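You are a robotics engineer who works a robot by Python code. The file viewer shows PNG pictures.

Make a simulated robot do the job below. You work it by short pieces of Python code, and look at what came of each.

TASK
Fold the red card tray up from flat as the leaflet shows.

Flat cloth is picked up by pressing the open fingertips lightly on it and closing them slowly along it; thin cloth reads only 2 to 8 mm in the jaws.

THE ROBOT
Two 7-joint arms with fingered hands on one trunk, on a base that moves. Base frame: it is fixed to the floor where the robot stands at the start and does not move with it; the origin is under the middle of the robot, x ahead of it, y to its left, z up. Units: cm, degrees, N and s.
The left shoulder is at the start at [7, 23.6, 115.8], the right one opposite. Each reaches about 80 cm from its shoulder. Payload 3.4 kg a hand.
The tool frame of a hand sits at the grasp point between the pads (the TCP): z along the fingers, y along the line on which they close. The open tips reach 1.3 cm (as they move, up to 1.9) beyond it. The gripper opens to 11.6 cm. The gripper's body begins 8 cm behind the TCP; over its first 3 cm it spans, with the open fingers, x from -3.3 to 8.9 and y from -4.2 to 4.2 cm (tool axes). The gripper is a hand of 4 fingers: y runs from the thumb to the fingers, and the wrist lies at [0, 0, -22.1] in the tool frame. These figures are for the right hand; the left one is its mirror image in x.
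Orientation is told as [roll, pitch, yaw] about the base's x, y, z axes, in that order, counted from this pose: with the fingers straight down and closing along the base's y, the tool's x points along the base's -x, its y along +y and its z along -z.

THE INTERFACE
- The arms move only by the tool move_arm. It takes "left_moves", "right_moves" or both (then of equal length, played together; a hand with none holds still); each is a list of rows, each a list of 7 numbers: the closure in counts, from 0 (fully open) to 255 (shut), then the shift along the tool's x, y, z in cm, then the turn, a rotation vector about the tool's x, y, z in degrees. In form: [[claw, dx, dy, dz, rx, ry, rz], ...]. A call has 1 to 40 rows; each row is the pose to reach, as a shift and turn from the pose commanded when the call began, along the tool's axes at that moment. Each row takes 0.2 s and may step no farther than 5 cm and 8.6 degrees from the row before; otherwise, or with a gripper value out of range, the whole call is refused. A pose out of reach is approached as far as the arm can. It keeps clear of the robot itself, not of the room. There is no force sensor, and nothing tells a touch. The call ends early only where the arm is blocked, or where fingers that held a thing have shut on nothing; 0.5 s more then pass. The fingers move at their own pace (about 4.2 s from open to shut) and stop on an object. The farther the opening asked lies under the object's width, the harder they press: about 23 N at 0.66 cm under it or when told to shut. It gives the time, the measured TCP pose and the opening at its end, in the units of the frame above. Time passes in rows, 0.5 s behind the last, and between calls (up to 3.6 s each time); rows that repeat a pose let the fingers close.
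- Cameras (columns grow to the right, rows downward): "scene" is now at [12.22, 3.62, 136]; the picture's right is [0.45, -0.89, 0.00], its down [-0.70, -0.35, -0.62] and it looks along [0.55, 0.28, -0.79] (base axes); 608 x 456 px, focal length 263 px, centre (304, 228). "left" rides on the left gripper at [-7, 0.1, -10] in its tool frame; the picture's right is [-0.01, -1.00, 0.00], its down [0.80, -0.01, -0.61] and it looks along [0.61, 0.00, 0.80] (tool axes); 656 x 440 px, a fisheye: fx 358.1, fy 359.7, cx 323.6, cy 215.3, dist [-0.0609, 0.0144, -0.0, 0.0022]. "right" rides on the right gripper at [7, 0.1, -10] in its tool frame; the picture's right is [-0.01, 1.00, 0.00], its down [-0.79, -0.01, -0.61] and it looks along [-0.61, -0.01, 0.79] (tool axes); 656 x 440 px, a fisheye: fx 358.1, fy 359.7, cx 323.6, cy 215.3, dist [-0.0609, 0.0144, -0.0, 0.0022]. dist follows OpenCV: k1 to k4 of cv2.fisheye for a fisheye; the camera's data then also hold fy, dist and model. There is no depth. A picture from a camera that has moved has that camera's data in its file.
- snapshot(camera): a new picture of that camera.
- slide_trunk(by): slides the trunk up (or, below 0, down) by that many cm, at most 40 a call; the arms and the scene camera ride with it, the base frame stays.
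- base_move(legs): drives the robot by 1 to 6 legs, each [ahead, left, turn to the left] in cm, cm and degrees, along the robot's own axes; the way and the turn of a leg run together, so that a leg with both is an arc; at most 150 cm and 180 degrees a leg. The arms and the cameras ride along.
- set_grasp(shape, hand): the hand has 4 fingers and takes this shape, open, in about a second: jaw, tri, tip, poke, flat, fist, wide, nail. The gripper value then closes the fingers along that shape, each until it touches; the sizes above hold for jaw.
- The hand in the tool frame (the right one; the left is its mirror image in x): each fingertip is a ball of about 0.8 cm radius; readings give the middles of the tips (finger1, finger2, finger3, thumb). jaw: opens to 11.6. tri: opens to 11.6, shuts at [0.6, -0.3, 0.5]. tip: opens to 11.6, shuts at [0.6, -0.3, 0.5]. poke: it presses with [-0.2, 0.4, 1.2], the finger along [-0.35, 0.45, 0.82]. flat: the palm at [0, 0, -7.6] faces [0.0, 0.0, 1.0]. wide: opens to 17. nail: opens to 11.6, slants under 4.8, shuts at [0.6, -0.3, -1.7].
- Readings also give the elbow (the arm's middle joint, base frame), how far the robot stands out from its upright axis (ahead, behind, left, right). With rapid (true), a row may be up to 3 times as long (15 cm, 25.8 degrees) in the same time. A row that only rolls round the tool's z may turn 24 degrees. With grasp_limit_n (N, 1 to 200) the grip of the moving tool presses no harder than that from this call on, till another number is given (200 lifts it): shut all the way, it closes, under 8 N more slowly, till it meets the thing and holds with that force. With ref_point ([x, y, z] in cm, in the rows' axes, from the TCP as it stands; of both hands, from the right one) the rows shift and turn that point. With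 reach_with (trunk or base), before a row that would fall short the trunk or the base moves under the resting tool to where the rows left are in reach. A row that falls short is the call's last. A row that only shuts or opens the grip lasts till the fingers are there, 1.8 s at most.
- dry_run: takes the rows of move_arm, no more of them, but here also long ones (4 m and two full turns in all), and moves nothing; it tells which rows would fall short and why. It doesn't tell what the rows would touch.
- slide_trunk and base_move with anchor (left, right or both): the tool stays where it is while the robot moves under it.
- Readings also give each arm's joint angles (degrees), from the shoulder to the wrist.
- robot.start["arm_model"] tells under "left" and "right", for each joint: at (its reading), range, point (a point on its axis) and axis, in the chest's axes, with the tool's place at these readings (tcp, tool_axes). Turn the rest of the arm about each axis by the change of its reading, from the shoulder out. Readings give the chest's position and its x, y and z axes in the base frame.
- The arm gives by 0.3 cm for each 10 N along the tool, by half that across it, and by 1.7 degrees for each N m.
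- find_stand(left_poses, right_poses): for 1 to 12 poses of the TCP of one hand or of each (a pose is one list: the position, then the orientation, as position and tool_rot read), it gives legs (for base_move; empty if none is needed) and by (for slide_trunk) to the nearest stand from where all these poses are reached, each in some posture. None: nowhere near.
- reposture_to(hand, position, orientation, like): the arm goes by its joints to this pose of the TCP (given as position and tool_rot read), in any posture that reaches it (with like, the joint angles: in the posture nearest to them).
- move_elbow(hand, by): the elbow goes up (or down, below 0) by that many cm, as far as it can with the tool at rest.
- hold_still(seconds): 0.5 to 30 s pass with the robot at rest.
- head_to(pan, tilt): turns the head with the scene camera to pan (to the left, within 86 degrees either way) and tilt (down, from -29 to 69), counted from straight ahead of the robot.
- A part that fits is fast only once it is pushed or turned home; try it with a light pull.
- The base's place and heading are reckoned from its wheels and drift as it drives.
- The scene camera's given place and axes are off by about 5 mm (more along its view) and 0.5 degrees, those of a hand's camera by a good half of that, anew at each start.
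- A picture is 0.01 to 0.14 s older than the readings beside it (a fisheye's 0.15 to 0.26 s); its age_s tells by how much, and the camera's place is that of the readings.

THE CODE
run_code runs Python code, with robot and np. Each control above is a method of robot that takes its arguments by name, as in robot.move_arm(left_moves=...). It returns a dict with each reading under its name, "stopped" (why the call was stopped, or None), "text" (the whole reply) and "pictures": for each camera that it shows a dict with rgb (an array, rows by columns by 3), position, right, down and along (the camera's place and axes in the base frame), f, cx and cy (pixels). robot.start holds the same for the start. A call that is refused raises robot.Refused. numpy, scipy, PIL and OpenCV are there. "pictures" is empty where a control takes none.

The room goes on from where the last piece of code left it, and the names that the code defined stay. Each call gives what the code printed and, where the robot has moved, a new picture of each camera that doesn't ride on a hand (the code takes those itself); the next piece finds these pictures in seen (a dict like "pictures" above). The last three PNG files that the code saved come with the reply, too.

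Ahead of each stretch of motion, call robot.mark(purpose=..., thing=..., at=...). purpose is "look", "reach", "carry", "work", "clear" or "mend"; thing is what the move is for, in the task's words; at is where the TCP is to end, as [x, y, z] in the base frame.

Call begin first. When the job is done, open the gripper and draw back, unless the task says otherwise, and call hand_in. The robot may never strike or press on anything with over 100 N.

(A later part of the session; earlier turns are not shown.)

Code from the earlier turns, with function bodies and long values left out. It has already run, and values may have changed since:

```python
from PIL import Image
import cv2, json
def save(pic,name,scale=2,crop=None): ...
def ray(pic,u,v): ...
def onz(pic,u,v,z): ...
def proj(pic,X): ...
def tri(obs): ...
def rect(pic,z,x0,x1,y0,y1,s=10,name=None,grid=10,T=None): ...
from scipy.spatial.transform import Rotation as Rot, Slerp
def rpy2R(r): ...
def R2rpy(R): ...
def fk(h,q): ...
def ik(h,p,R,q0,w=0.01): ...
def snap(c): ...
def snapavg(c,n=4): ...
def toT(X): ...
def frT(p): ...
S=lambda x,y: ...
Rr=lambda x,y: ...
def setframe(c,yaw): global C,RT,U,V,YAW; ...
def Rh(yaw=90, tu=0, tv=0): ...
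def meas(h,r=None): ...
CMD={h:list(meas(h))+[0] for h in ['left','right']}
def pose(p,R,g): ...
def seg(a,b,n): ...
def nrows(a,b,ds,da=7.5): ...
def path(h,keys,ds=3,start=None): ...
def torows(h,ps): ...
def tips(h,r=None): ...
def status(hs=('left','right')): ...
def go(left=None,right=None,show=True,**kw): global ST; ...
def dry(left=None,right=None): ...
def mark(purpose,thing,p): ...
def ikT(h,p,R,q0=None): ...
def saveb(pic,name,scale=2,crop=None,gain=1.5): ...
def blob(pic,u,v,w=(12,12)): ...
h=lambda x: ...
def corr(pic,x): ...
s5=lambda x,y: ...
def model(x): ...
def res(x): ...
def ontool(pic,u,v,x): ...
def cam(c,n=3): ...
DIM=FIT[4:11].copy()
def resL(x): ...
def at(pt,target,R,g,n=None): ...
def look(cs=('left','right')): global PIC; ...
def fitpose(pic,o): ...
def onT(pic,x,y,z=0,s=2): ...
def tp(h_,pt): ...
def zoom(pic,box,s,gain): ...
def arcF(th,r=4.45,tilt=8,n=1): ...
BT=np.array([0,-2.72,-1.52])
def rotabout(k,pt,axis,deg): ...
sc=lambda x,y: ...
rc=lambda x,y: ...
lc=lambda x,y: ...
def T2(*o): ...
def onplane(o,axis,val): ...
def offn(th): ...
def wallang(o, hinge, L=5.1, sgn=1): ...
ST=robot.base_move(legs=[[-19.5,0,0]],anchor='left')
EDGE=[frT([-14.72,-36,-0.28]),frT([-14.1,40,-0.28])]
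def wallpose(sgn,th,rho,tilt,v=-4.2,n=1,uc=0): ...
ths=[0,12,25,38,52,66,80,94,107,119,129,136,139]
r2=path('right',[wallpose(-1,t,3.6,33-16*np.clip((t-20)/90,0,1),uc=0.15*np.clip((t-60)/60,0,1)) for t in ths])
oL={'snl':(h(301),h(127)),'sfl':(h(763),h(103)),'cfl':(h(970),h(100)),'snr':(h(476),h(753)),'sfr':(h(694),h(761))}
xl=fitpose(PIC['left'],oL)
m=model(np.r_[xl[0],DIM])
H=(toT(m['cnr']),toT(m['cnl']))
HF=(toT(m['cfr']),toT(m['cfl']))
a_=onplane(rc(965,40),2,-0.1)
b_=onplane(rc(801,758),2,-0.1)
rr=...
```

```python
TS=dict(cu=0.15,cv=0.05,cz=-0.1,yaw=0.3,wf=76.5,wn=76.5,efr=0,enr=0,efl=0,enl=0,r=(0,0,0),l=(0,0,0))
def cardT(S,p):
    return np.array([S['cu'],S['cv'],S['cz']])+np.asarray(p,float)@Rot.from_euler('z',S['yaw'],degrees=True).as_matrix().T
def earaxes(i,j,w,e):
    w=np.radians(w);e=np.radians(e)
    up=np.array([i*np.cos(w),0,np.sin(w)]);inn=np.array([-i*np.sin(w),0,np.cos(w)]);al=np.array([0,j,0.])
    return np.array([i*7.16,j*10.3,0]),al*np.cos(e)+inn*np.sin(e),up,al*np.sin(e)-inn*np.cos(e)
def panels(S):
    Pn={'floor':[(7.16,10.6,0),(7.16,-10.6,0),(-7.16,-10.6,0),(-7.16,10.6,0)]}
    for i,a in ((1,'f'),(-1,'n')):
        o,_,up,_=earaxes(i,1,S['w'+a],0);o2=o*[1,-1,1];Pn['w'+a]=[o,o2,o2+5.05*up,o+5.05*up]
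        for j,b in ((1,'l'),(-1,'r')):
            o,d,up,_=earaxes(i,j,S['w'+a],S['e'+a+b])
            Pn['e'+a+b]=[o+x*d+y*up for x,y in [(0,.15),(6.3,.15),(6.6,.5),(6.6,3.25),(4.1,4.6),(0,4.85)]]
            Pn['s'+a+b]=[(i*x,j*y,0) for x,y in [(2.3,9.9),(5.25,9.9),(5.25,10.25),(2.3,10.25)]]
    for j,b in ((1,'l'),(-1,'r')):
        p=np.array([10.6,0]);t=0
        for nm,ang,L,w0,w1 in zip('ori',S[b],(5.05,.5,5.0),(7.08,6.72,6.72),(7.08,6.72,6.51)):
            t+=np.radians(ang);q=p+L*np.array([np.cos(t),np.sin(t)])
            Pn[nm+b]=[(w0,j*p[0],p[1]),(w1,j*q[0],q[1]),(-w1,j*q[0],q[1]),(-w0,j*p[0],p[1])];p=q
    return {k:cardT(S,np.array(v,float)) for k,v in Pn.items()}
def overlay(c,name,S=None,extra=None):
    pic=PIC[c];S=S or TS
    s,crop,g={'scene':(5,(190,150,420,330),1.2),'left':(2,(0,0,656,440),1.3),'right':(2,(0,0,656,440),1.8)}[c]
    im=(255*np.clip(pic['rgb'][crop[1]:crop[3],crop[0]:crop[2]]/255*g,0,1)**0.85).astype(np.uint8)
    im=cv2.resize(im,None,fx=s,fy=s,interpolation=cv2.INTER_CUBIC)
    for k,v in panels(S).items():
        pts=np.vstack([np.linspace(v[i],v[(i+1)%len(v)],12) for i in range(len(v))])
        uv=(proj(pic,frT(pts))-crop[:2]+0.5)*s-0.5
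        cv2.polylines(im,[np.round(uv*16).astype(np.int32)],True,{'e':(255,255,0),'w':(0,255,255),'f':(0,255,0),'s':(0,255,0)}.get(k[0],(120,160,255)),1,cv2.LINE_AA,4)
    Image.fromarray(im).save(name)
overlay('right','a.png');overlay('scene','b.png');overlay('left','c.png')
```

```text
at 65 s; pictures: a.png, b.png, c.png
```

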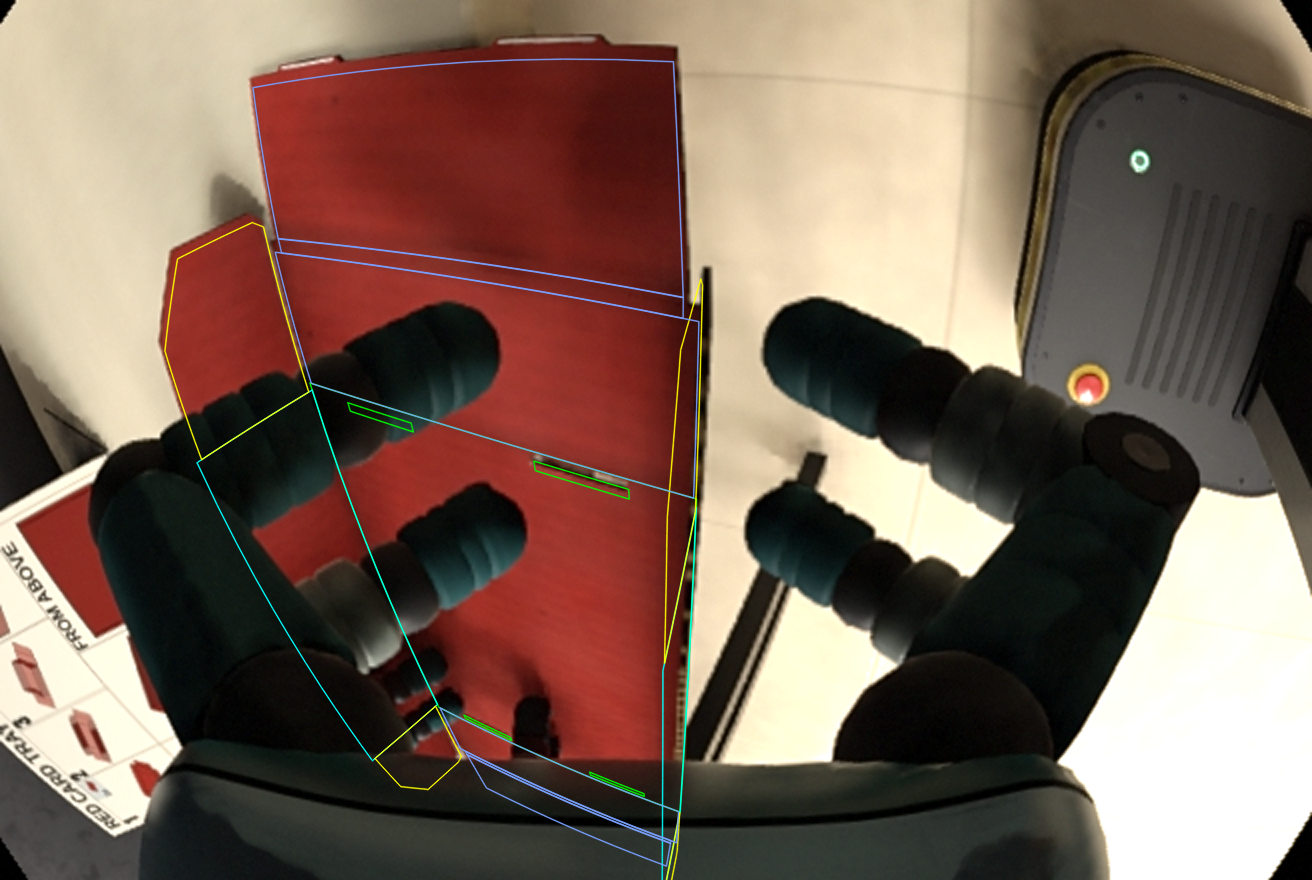

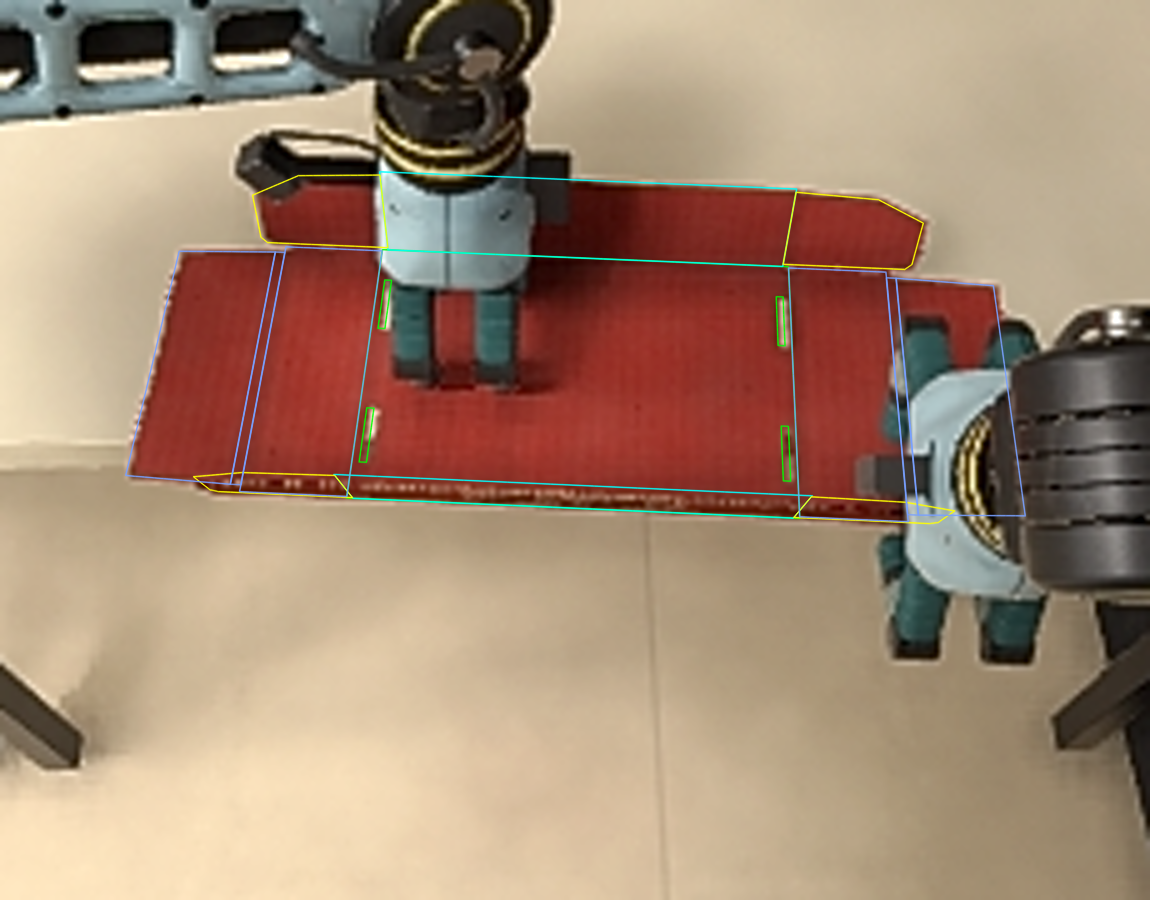

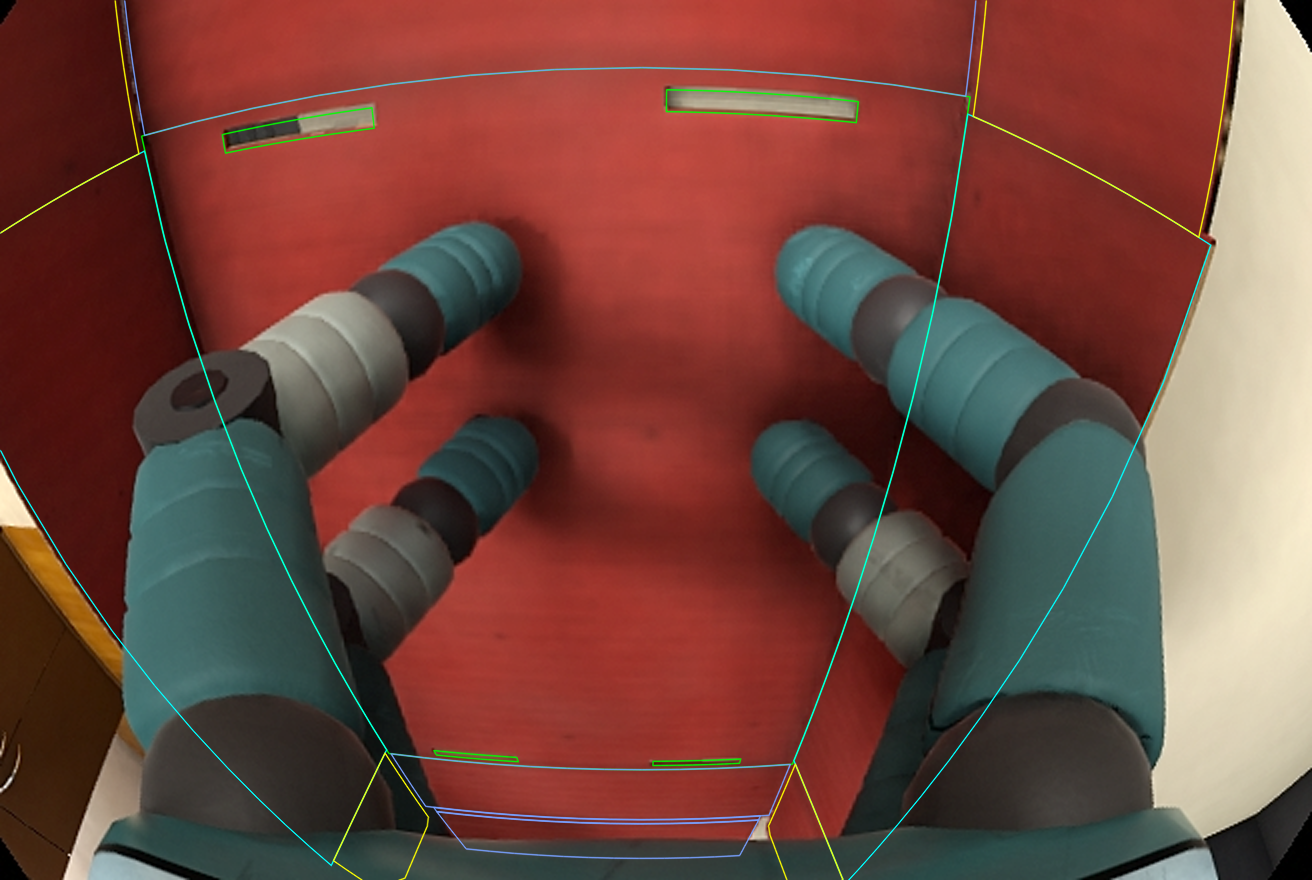

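```python
TS.update(wn=73,cv=-0.05)
SHAPE={'left':'jaw','right':'nail'}
def tipyz(shape,g):
    if shape=='jaw': return 0.8+5.8*(1-g/255),0.5
    if g>=150: return np.interp(g,[150,255],[2.92,0.8]),np.interp(g,[150,255],[-1.47,-1.7])
    return np.interp(g,[0,150],[6.6,2.92]),np.interp(g,[0,150],[0.5,-1.47])
def fingerpts(shape,g):
    t=np.array(tipyz(shape,g));m=np.array([2.3,-8.0]);d=t-m;D=np.linalg.norm(d);a=(4.7**2-25+D*D)/(2*D);hh=np.sqrt(max(4.7**2-a*a,0));e=d/D
    p=m+a*e+hh*np.array([e[1],-e[0]]);out=[]
    for f,(sx,sy) in enumerate([(1,1),(-1,1),(-1,-1),(1,-1)]):
        for s in np.linspace(0,1,11): q=t+(p-t)*s;out.append((1.9*sx,sy*q[0],q[1],0.8+0.3*s,f))
        for s in np.linspace(.2,1,5): q=p+(m-p)*s;out.append((1.9*sx,sy*q[0],q[1],1.2,f))
    return np.array(out)
def polydist(Q,poly):
    n=np.cross(poly[1]-poly[0],poly[-1]-poly[0]);n/=np.linalg.norm(n);dn=(Q-poly[0])@n;inside=np.ones(len(Q),bool);de=np.full(len(Q),1e9)
    for i in range(len(poly)):
        a,b=poly[i],poly[(i+1)%len(poly)];e=b-a
        inside&=np.cross(e,Q-a)@n>=0;t=np.clip((Q-a)@e/(e@e),0,1);de=np.minimum(de,np.linalg.norm(Q-a-t[:,None]*e,axis=1))
    return np.where(inside,np.abs(dn),de)
def clear(h_,k,S=None,shape=None):
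    F=fingerpts(shape or SHAPE[h_],k[2]);sx=1 if h_=='right' else -1
    F=np.vstack([F,[[7.3,0,-10.3,2.0,4]]]);Q=toT(k[0]+(F[:,:3]*[sx,1,1])@k[1].T);o={}
    for n,poly in panels(S or TS).items():
        if n[0]!='s': d=polydist(Q,poly)-F[:,3]-0.08;o[n]=(round(float(d.min()),2),int(F[d.argmin(),4]))
    e0,e1=toT(EDGE[0]),toT(EDGE[1]);d=polydist(Q,np.array([e0,e1,e1+[70,0,0],e0+[70,0,0]]))-F[:,3];o['table']=(round(float(d.min()),2),int(F[d.argmin(),4]))
    return o
def report(h_,ps,S=None,lim=0.8,shape=None):
    for i,k in enumerate(ps): print(i,toT(k[0]),int(k[2]),{n:v for n,v in clear(h_,k,S,shape).items() if v[0]<lim})
def earangle(h_,k,name,shape=None):
    for e in range(175,-1,-1):
        if clear(h_,k,dict(TS,**{name:e}),shape)[name][0]<0: return e
RE=Rh(0,35)
def earkeys(i,j,R,pt,z=3.5):
    # hand centre (between the two outer fingertips)
    return [at(pt,cardT(TS,[i*x,j*y,z]),R,160,1) for x,y in [(11.4,14.3),(9.6,14.1),(7.8,13.6),(6.0,13.0),(4.2,12.4),(2.8,11.5),(2.3,10.4),(2.3,9.4),(2.7,8.6),(3.1,8.15)]]
ek=earkeys(-1,-1,RE,BT)
r1=path('right',[pose([-9.0,-15.5,6.0],Rh(72,7,-19),160)+[3],pose([-11.4,-13,6.0],Rh(18,28,-5),160)+[8],ek[0][:3]+[3]])
report('right',r1)
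r2=path('right',ek[1:],start=r1[-1])
for k in r2: print(earangle('right',k,'enr'),{n:v for n,v in clear('right',k).items() if v[0]<1})
dry(right=r1+r2)
for p,R in [([0,-16,3],RE),([-6,-20,-1],RE),([11,-13,3],RE)]: q,e,pts=ikT('right',p,R);print(q,e,pts[3])
```

```text
0 [ -7.46 -15.83   4.16] 160 {}
1 [ -8.23 -15.67   5.08] 160 {}
2 [ -9.  -15.5   6. ] 160 {}
3 [ -9.3  -15.19   6.  ] 160 {}
4 [ -9.6  -14.88   6.  ] 160 {}
5 [ -9.9  -14.56   6.  ] 160 {}
6 [-10.2  -14.25   6.  ] 160 {}
7 [-10.5  -13.94   6.  ] 160 {}
8 [-10.8  -13.63   6.  ] 160 {}
9 [-11.1  -13.31   6.  ] 160 {}
10 [-11.4 -13.    6. ] 160 {}
11 [-11.32 -12.44   5.24] 160 {'enr': (0.69, 2)}
12 [-11.25 -11.87   4.48] 160 {'enr': (0.02, 2)}
13 [-11.17 -11.31   3.72] 160 {'enr': (0.22, 2)}
20 {'enr': (-0.38, 2)}
46 {'enr': (0.36, 3)}
66 {'enr': (-0.57, 3)}
78 {}
86 {}
102 {}
116 {}
129 {}
138 {}
every row is in reach
right fingertips at the last pose, as now bent (base frame): [[43.2, 13.3, 84.8], [46.9, 13.9, 84.8], [47.6, 9.6, 81.7], [43.9, 8.9, 81.7]]
[ 66.52  63.75 -90.63 103.07 106.39 -50.01 -61.39] 0.02569474972931757 [-22.21 -46.85  31.47]
[  65.48   73.88 -100.39  110.25  107.54  -41.43  -69.27] 0.03255210037144782 [-26.38 -49.29  32.59]
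[ 61.76  40.56 -74.42  70.49 103.93 -63.94 -68.97] 0.04307266800430174 [-15.79 -38.94  27.36]
at 65 s; pictures: scene
```

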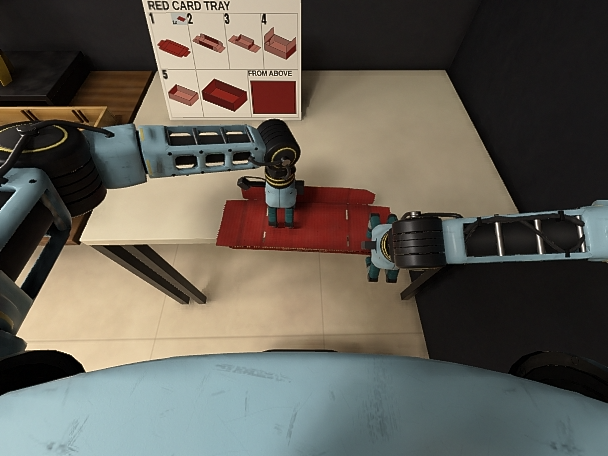

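```python
def earkeys(i,j,R,pt,z=3.5):
    return [at(pt,cardT(TS,[i*x,j*y,z]),R,160,1) for x,y in [(12.0,14.3),(9.9,14.1),(7.9,13.6),(6.0,13.0),(4.2,12.4),(2.8,11.5),(2.3,10.4),(2.3,9.4),(2.7,8.6),(3.1,8.15)]]
ek=earkeys(-1,-1,RE,BT)
r1=path('right',[pose([-9.0,-15.5,6.0],Rh(72,7,-19),160)+[3],pose([-12.0,-13,5.8],Rh(18,28,-5),160)+[8],ek[0][:3]+[3]])
r2=path('right',ek[1:],start=r1[-1])
mark('work','near right ear of the red card tray',r2[-1][0])
go(right=r1+r2);print(ST['stands out'])
look(());overlay('right','a.png',dict(TS,enr=138));overlay('scene','b.png',dict(TS,enr=138))
```

```text
t 70.5 stopped None
right T [-2.96 -5.02  3.63] err [-0.06  0.09 -0.08] rot err [ 0.3   0.1  -0.24] gap 4.37 g 160.0 q [ 71.  52. -97. 111.  91. -43. -36.] elbow [-18.13 -43.14  30.82]
   tips tool [[1.91, 2.62, -1.47], [-1.93, 2.7, -1.48], [-1.93, -2.69, -1.49], [1.81, -2.71, -1.32]]  tray [[-4.86, -3.73, 6.35], [-1.02, -3.68, 6.4], [-1.05, -8.09, 3.29], [-4.79, -7.99, 3.15]]
[53.6, 26.3, 36.7, 50.0]
at 70 s; pictures: scene, a.png, b.png
```

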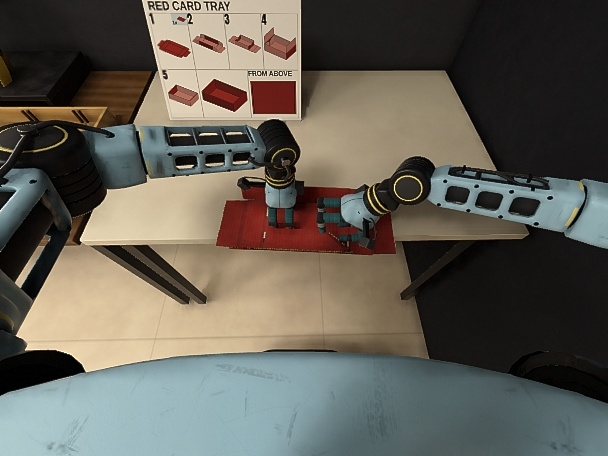

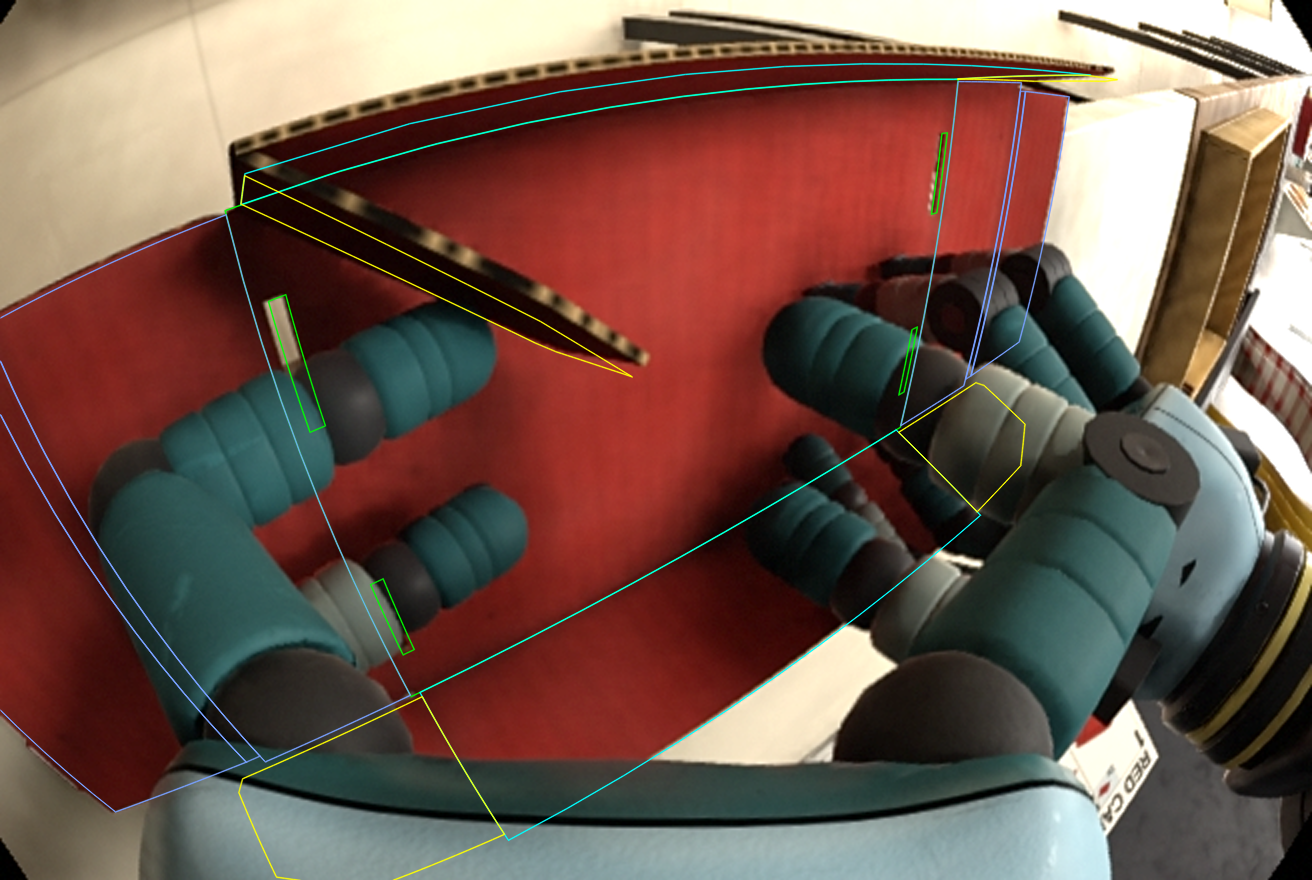

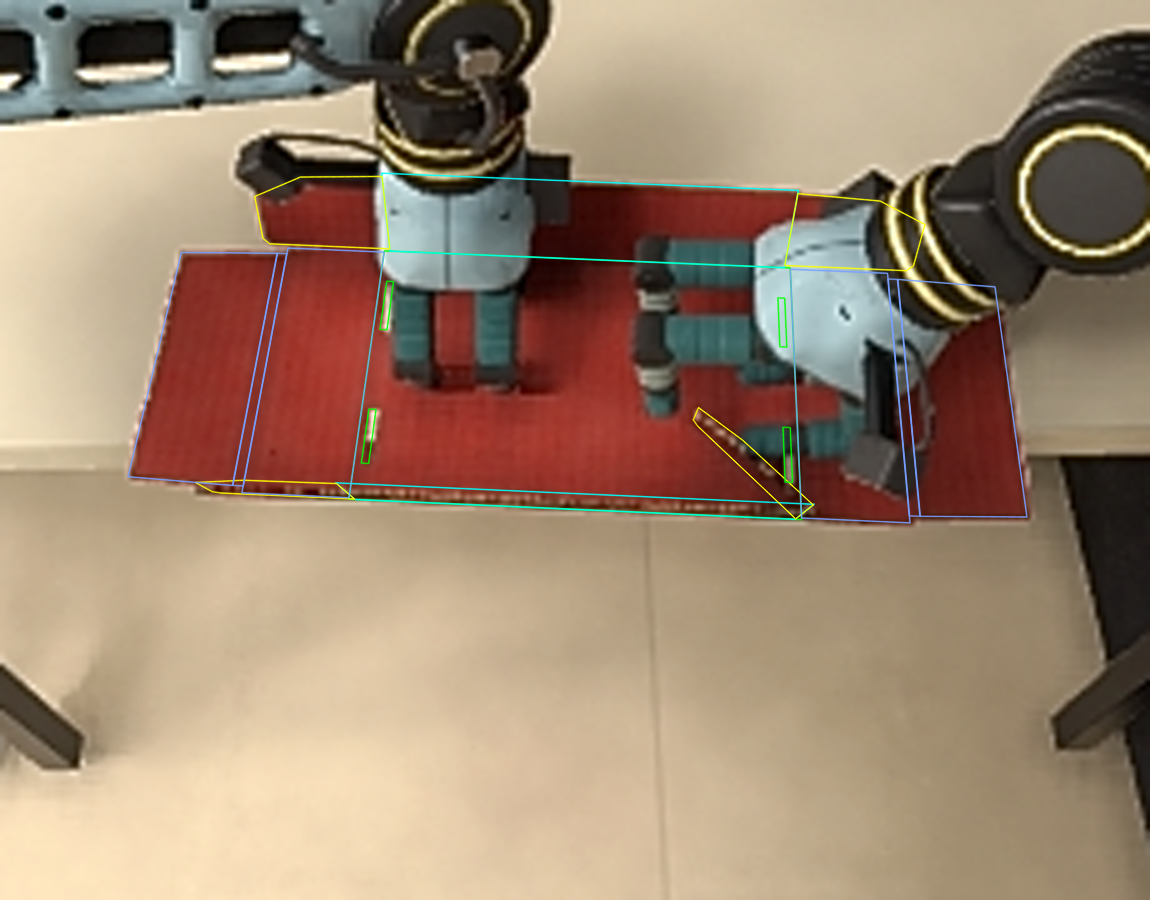

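```python
def E(x,y,z=3.5,n=1): return at(BT,cardT(TS,[x,y,z]),RE,160,n)
r1=path('right',[E(-3.35,-7.85),E(-3.55,-7.65)])
mark('work','near right ear of the red card tray',r1[-1][0])
go(right=r1);look(());overlay('right','c.png',dict(TS,enr=148,wn=70))
r2=path('right',[E(-2.8,-8.6),E(-2.3,-10.3),E(-2.1,-12.3),E(-0.8,-14.3,3.9),E(2,-15.0,5.0),E(5,-15,6.2),E(8,-14.8,6.4),E(10.8,-14.5,6.1),E(12,-14.3,4.9),E(12,-14.3,3.5)])
report('right',r2,dict(TS,enr=75))
mark('reach','far right ear of the red card tray',r2[-1][0])
go(right=r2)
look(());overlay('right','a.png',dict(TS,enr=80));overlay('scene','b.png',dict(TS,enr=80))
```

```text
t 71.4 stopped None
right T [-3.34 -4.48  3.62] err [ 0.02  0.14 -0.09] rot err [ 0.3   0.1  -0.24] gap 4.21 g 160.0 q [ 71.  51. -97. 111.  90. -43. -34.] elbow [-17.57 -42.66  30.82]
   tips tool [[1.91, 2.62, -1.47], [-1.93, 2.7, -1.48], [-1.93, -2.69, -1.49], [1.89, -2.74, -1.48]]  tray [[-5.24, -3.19, 6.34], [-1.4, -3.14, 6.39], [-1.42, -7.55, 3.28], [-5.24, -7.57, 3.25]]
0 [-2.6  -5.56  3.72] 160 {'enr': (-0.82, 3)}
1 [-2.1  -7.26  3.72] 160 {'enr': (-0.84, 3)}
2 [-1.89 -9.26  3.72] 160 {'enr': (-0.02, 3)}
3 [ -0.58 -11.25   4.12] 160 {}
4 [  2.23 -11.94   5.22] 160 {}
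5 [  5.23 -11.92   6.42] 160 {}
6 [  8.23 -11.71   6.62] 160 {}
7 [ 11.03 -11.39   6.32] 160 {}
8 [ 12.22 -11.19   5.12] 160 {}
9 [ 12.22 -11.19   3.72] 160 {}
t 73.9 stopped None
right T [ 12.23 -11.19   3.89] err [ 0.01 -0.01  0.18] rot err [ 0.5   0.2  -0.14] gap 4.21 g 160.0 q [ 70.  38. -86.  68. 113. -60. -70.] elbow [-13.97 -37.6   29.84]
   tips tool [[1.91, 2.62, -1.47], [-1.93, 2.7, -1.48], [-1.93, -2.69, -1.49], [1.89, -2.74, -1.48]]  tray [[10.33, -9.91, 6.62], [14.17, -9.86, 6.66], [14.15, -14.25, 3.54], [10.33, -14.28, 3.51]]
at 74 s; pictures: scene, c.png, a.png, b.png
```

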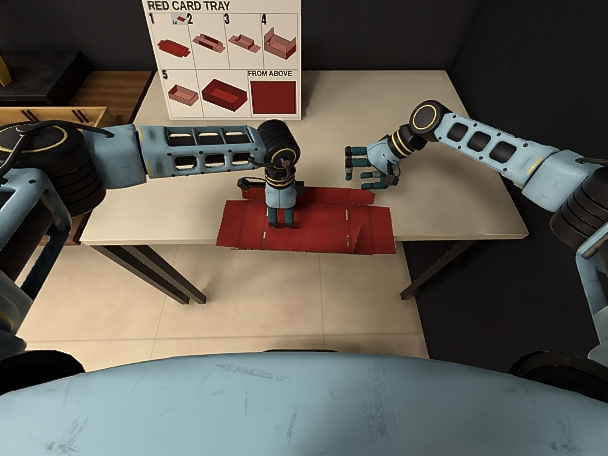

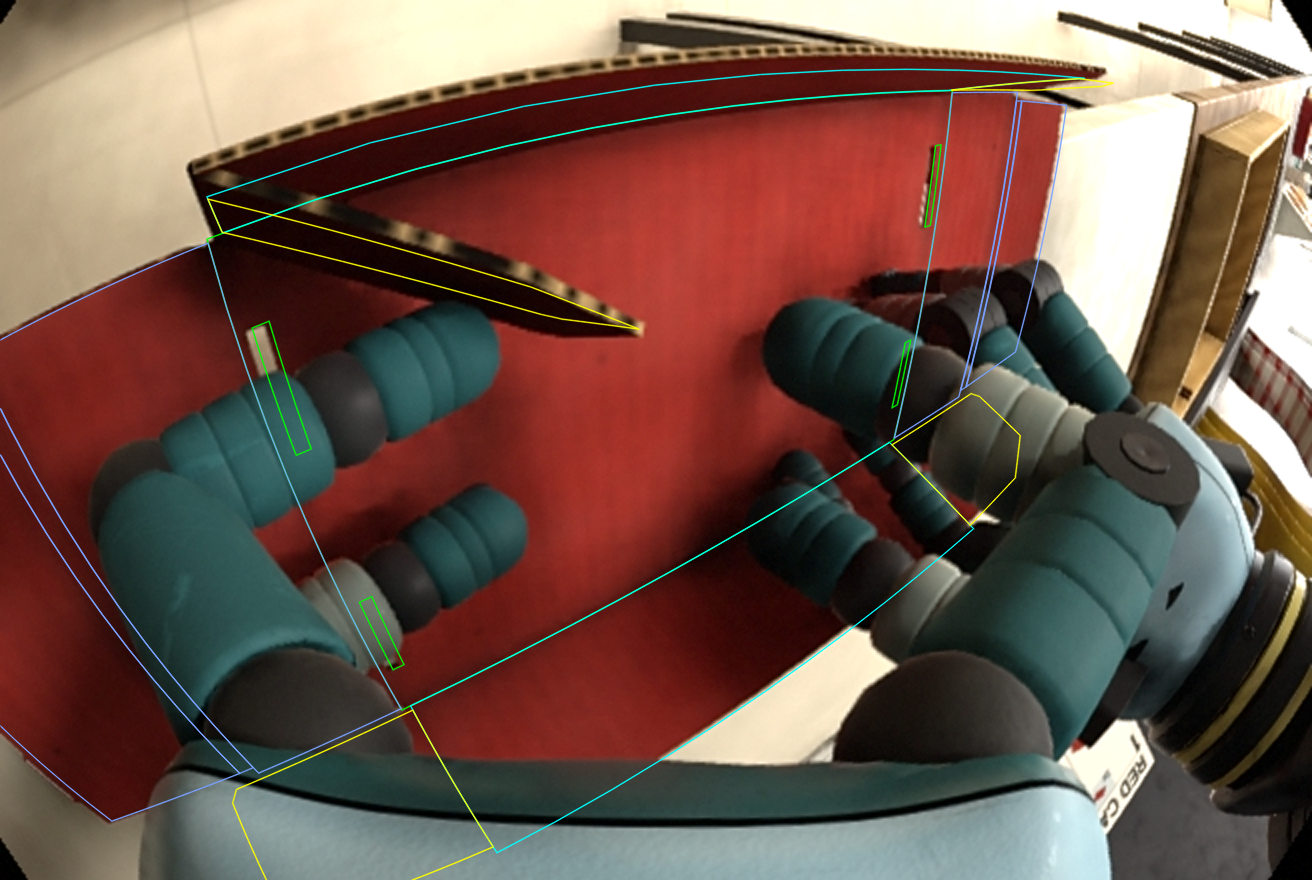

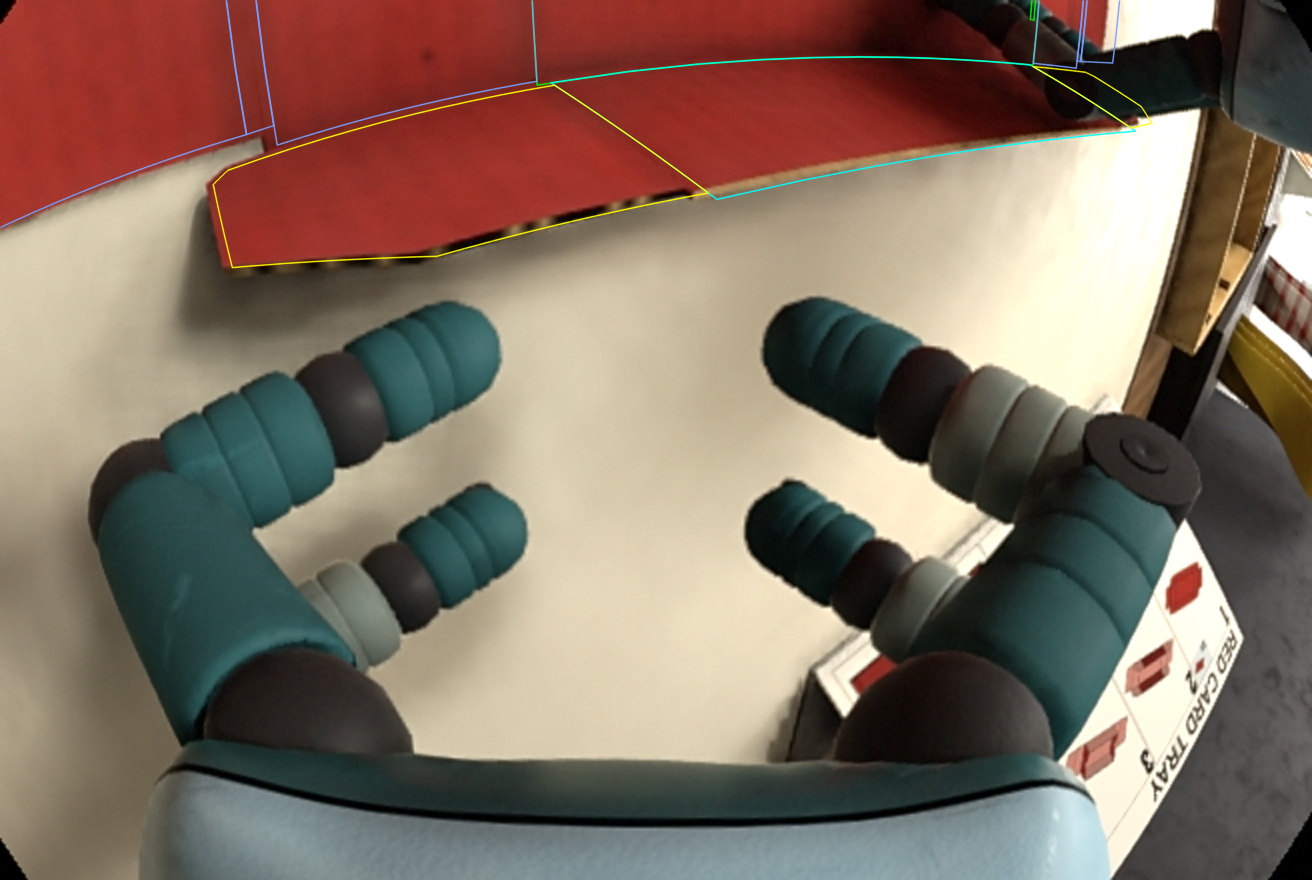

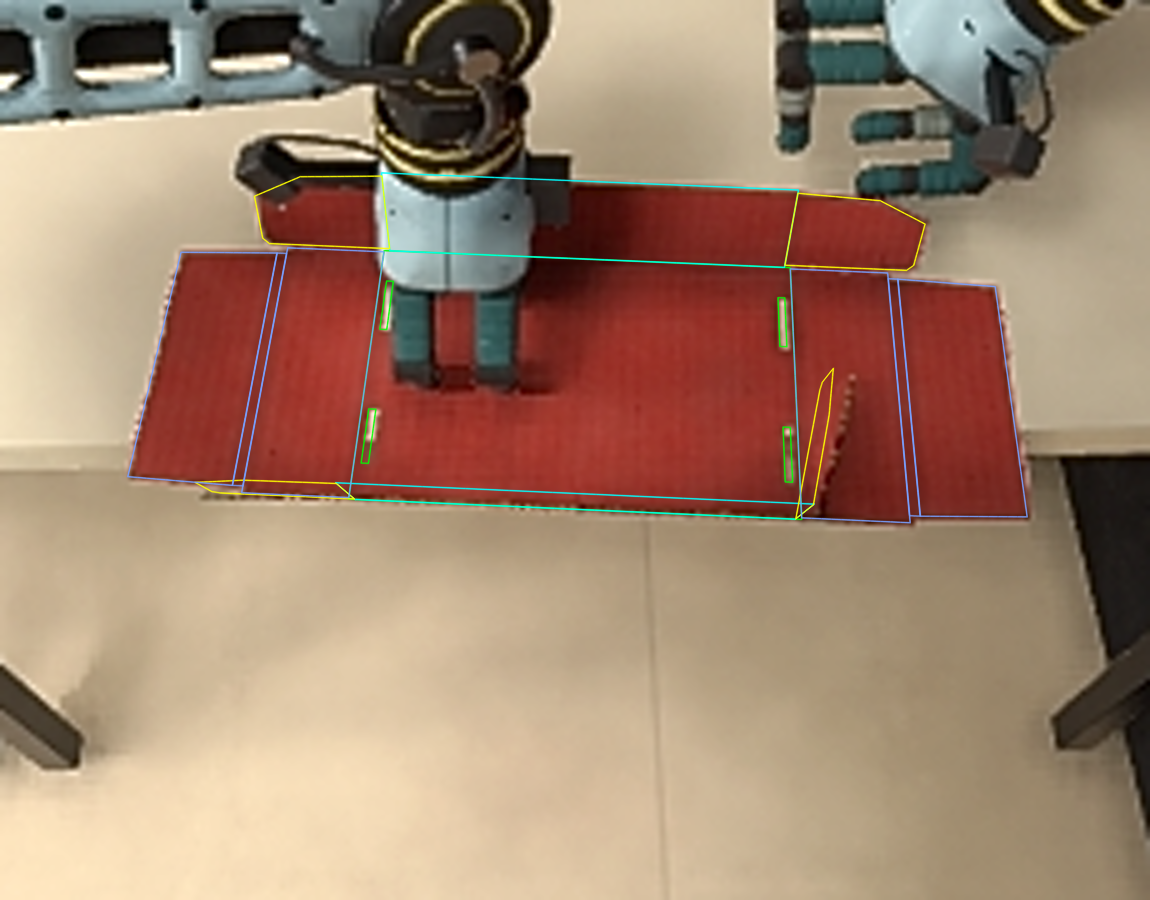

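```python
TS.update(enr=71,wn=67)
ek=earkeys(1,-1,RE,BT)
r1=path('right',ek[1:-1]+[E(2.95,-8.3)])
mark('work','far right ear of the red card tray',r1[-1][0])
go(right=r1);look(());overlay('right','c.png',dict(TS,efr=135,wf=74))
r2=path('right',[E(2.4,-9.4),E(2.3,-10.8),E(2.4,-12.4,3.7),E(2.4,-13.6,4.8),E(2.0,-13.6,7.4)])
mark('clear','far right ear of the red card tray',r2[-1][0])
go(right=r2)
TS.update(efr=70,wf=74)
look(());overlay('right','a.png');overlay('scene','b.png')
```

```text
t 76.2 stopped None
right T [ 3.18 -5.18  3.77] err [0.03 0.05 0.06] rot err [ 0.3  -0.   -0.24] gap 4.43 g 160.0 q [ 72.  45. -95.  96. 102. -47. -47.] elbow [-15.68 -40.41  30.87]
   tips tool [[1.91, 2.62, -1.47], [-1.93, 2.7, -1.48], [-1.83, -2.79, -1.44], [1.89, -2.78, -1.39]]  tray [[1.27, -3.89, 6.49], [5.11, -3.84, 6.54], [4.99, -8.3, 3.34], [1.27, -8.25, 3.3]]
t 77.8 stopped None
right T [  2.22 -10.65   7.38] err [-0.   -0.11 -0.23] rot err [ 0.3  -0.1  -0.34] gap 4.43 g 160.0 q [ 74.  56. -91. 103. 105. -53. -51.] elbow [-18.66 -44.48  32.95]
   tips tool [[1.91, 2.62, -1.47], [-1.93, 2.7, -1.48], [-1.83, -2.79, -1.44], [1.89, -2.78, -1.39]]  tray [[0.31, -9.35, 10.09], [4.15, -9.31, 10.16], [4.03, -13.77, 6.95], [0.31, -13.71, 6.91]]
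at 78 s; pictures: scene, c.png, a.png, b.png
```

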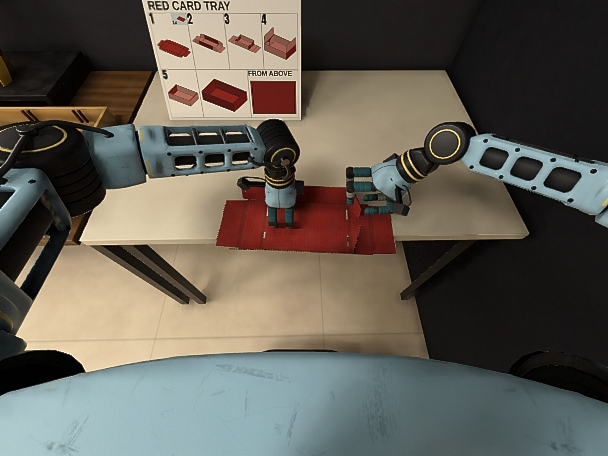

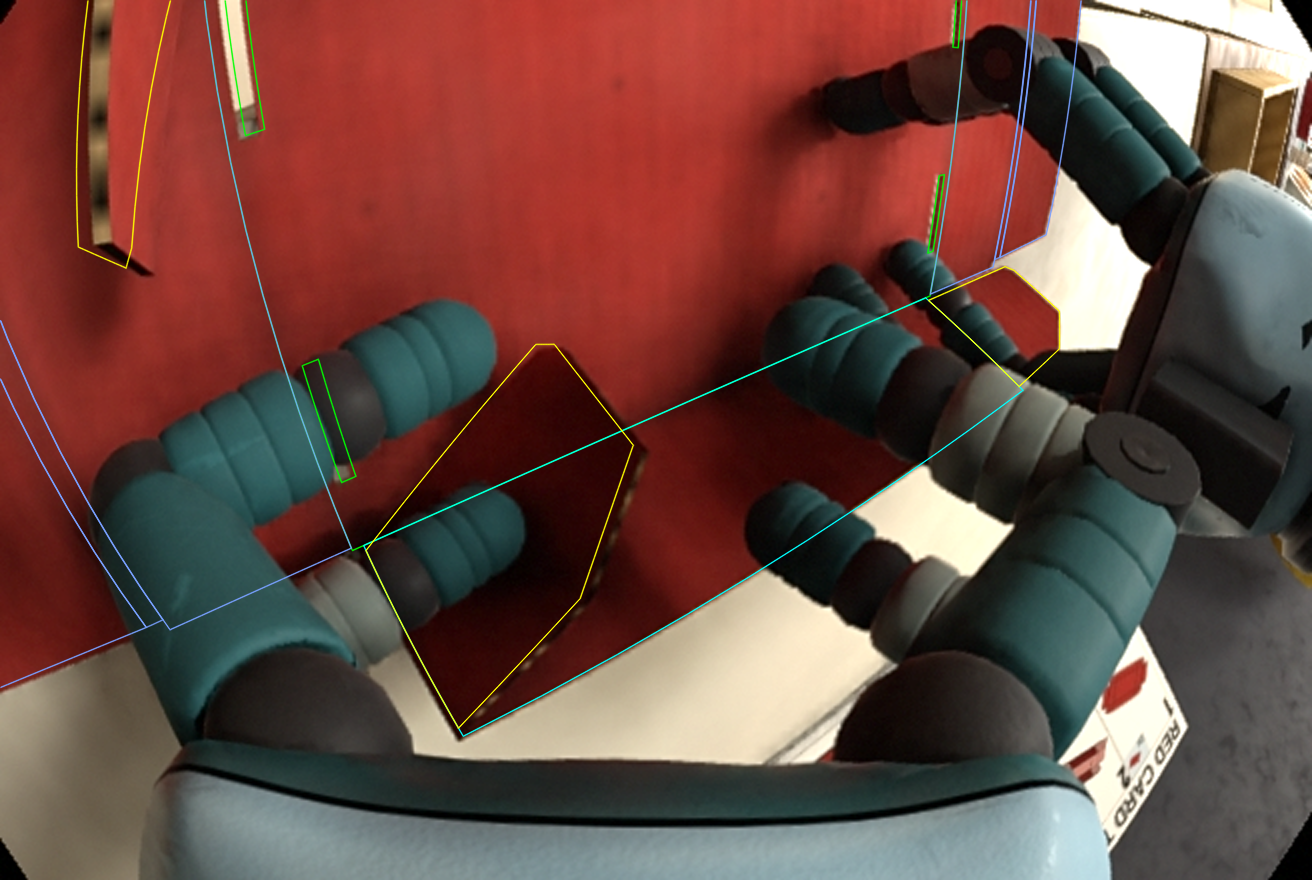

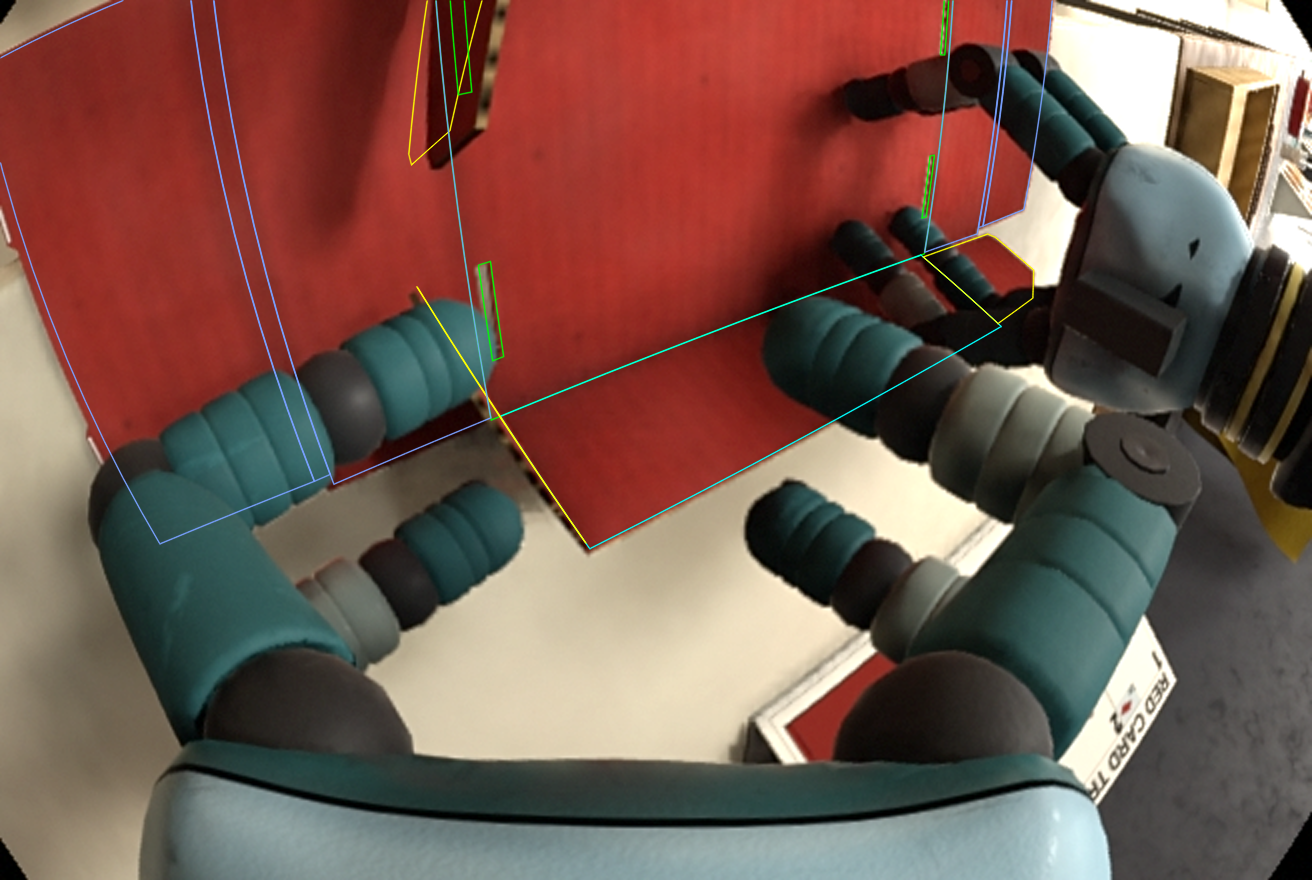

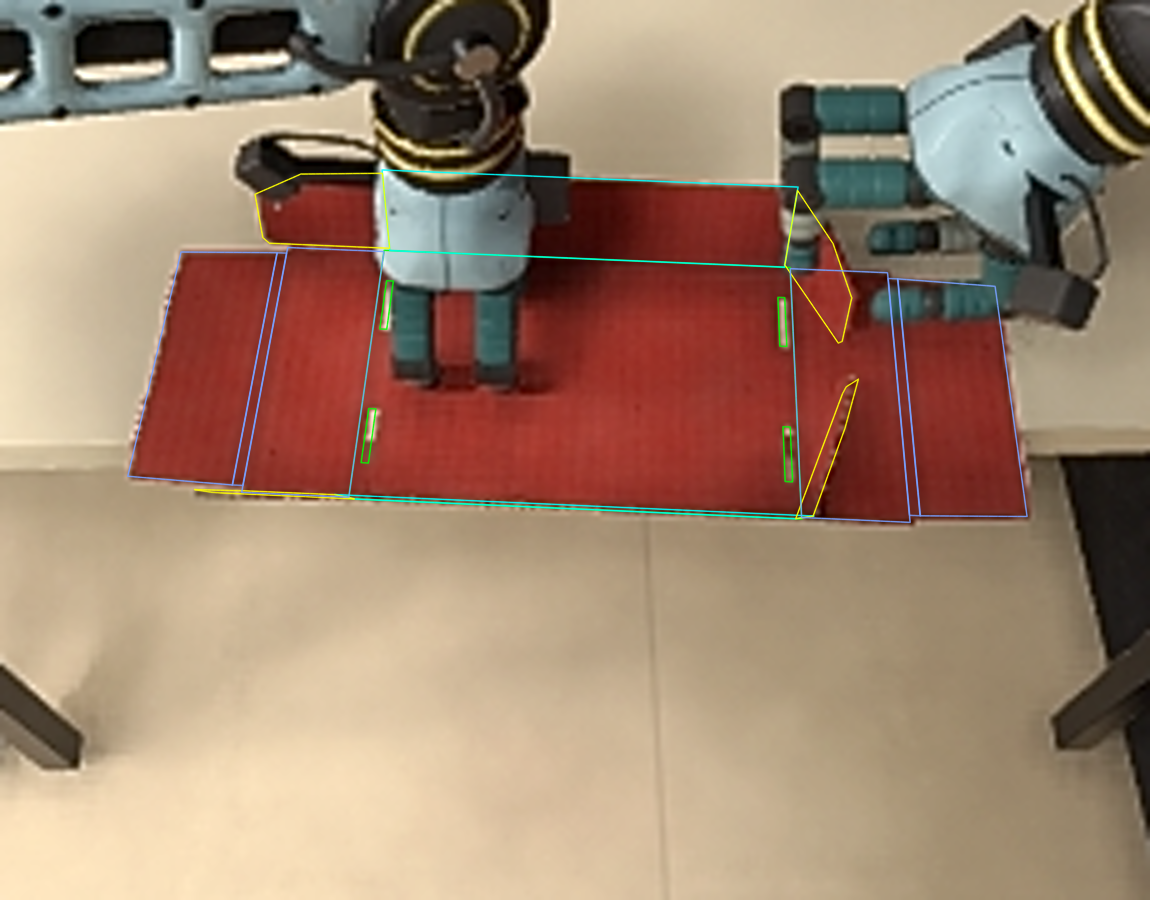

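```python
TS.update(enr=74,wn=68)
LE=Rh(0,-35)
ll=path('left',[pose([1.6,5.8,4.0],Rh(90),170)+[2],pose([1.5,7.5,8.2],Rh(76,-5),170)+[2],pose([7,10.5,11.5],Rh(12,-28),170)+[9]])
rr=path('right',[pose([1.5,-9.5,9.0],Rh(20,26),60)+[3],pose([0.7,-6.0,7.5],Rh(80,3),60)+[8],pose([0.6,-5.5,4.0],Rh(90.3),60)+[2]])
for i,p in enumerate(rr): p[2]=max(60,160-10*(i+1))
report('left',ll);report('right',rr)
mark('reach','floor and left ears of the red card tray',rr[-1][0])
go(left=ll,right=rr)
ST=robot.set_grasp(shape='nail',hand='left');SHAPE['left']='nail';CMD['left'][2]=0;status()
look(());overlay('right','a.png');overlay('left','b.png')
```

```text
0 [1.8  5.7  2.35] 170 {}
1 [1.6 5.8 4. ] 170 {}
2 [1.55 6.65 6.1 ] 170 {}
3 [1.5 7.5 8.2] 170 {}
4 [2.11 7.83 8.57] 170 {}
5 [2.72 8.17 8.93] 170 {}
6 [3.33 8.5  9.3 ] 170 {}
7 [3.94 8.83 9.67] 170 {}
8 [ 4.56  9.17 10.03] 170 {}
9 [ 5.17  9.5  10.4 ] 170 {}
10 [ 5.78  9.83 10.77] 170 {}
11 [ 6.39 10.17 11.13] 170 {}
12 [ 7.  10.5 11.5] 170 {}
0 [  1.98 -10.19   8.08] 150 {}
1 [ 1.74 -9.85  8.54] 140 {}
2 [ 1.5 -9.5  9. ] 130 {}
3 [ 1.4  -9.06  8.81] 120 {}
4 [ 1.3  -8.62  8.62] 110 {}
5 [ 1.2  -8.19  8.44] 100 {}
6 [ 1.1  -7.75  8.25] 90 {}
7 [ 1.   -7.31  8.06] 80 {}
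8 [ 0.9  -6.88  7.88] 70 {}
9 [ 0.8  -6.44  7.69] 60 {}
10 [ 0.7 -6.   7.5] 60 {}
11 [ 0.65 -5.75  5.75] 60 {}
12 [ 0.6 -5.5  4. ] 60 {}
t 81.6 stopped None
left T [ 7.28 10.81 11.29] err [ 0.28  0.31 -0.21] rot err [-0.12 -0.02  0.24] gap 3.89 g 170.0 q [ 78.  40. -84.  86. -78.  69. -40.] elbow [-17.33  39.35  32.62]
   tips tool [[-1.88, 2.74, 0.52], [1.86, 2.77, 0.51], [1.9, -2.68, 0.55], [-1.85, -2.83, 0.54]]  tray [[8.54, 13.28, 9.39], [4.88, 12.61, 9.75], [5.99, 7.89, 12.23], [9.69, 8.47, 11.94]]
right T [ 0.65 -5.35  4.  ] err [0.05 0.15 0.  ] rot err [ 0.3   0.   -0.24] gap 8.9 g 60 q [  84.   27. -103.   96.   83.  -75. -107.] elbow [-10.73 -32.89  34.33]
   tips tool [[1.81, 5.22, 0.5], [-1.82, 5.24, 0.45], [-1.93, -5.19, 0.52], [1.93, -5.2, 0.55]]  tray [[-4.57, -7.16, 3.49], [-4.59, -3.53, 3.56], [5.84, -3.41, 3.49], [5.85, -7.27, 3.44]]
t 82.5 stopped None
left T [ 7.29 10.82 11.28] err [ 0.29  0.32 -0.22] rot err [-0.12 -0.02  0.34] gap 11.47 g 0 q [ 78.  40. -84.  86. -78.  69. -40.] elbow [-17.33  39.35  32.62]
   tips tool [[-1.87, 6.45, 0.53], [1.87, 6.55, 0.53], [1.89, -6.46, 0.45], [-1.86, -6.54, 0.48]]  tray [[7.75, 16.48, 7.66], [4.07, 15.86, 7.98], [6.82, 4.69, 14.05], [10.5, 5.31, 13.69]]
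right T [ 0.66 -5.36  4.01] err [0.06 0.14 0.01] rot err [ 0.3   0.   -0.24] gap 8.9 g 60 q [  84.   27. -103.   96.   83.  -75. -107.] elbow [-10.73 -32.89  34.33]
   tips tool [[1.81, 5.22, 0.5], [-1.82, 5.24, 0.45], [-1.93, -5.19, 0.52], [1.93, -5.2, 0.55]]  tray [[-4.56, -7.17, 3.5], [-4.58, -3.54, 3.57], [5.85, -3.42, 3.5], [5.86, -7.28, 3.45]]
at 83 s; pictures: scene, a.png, b.png
```

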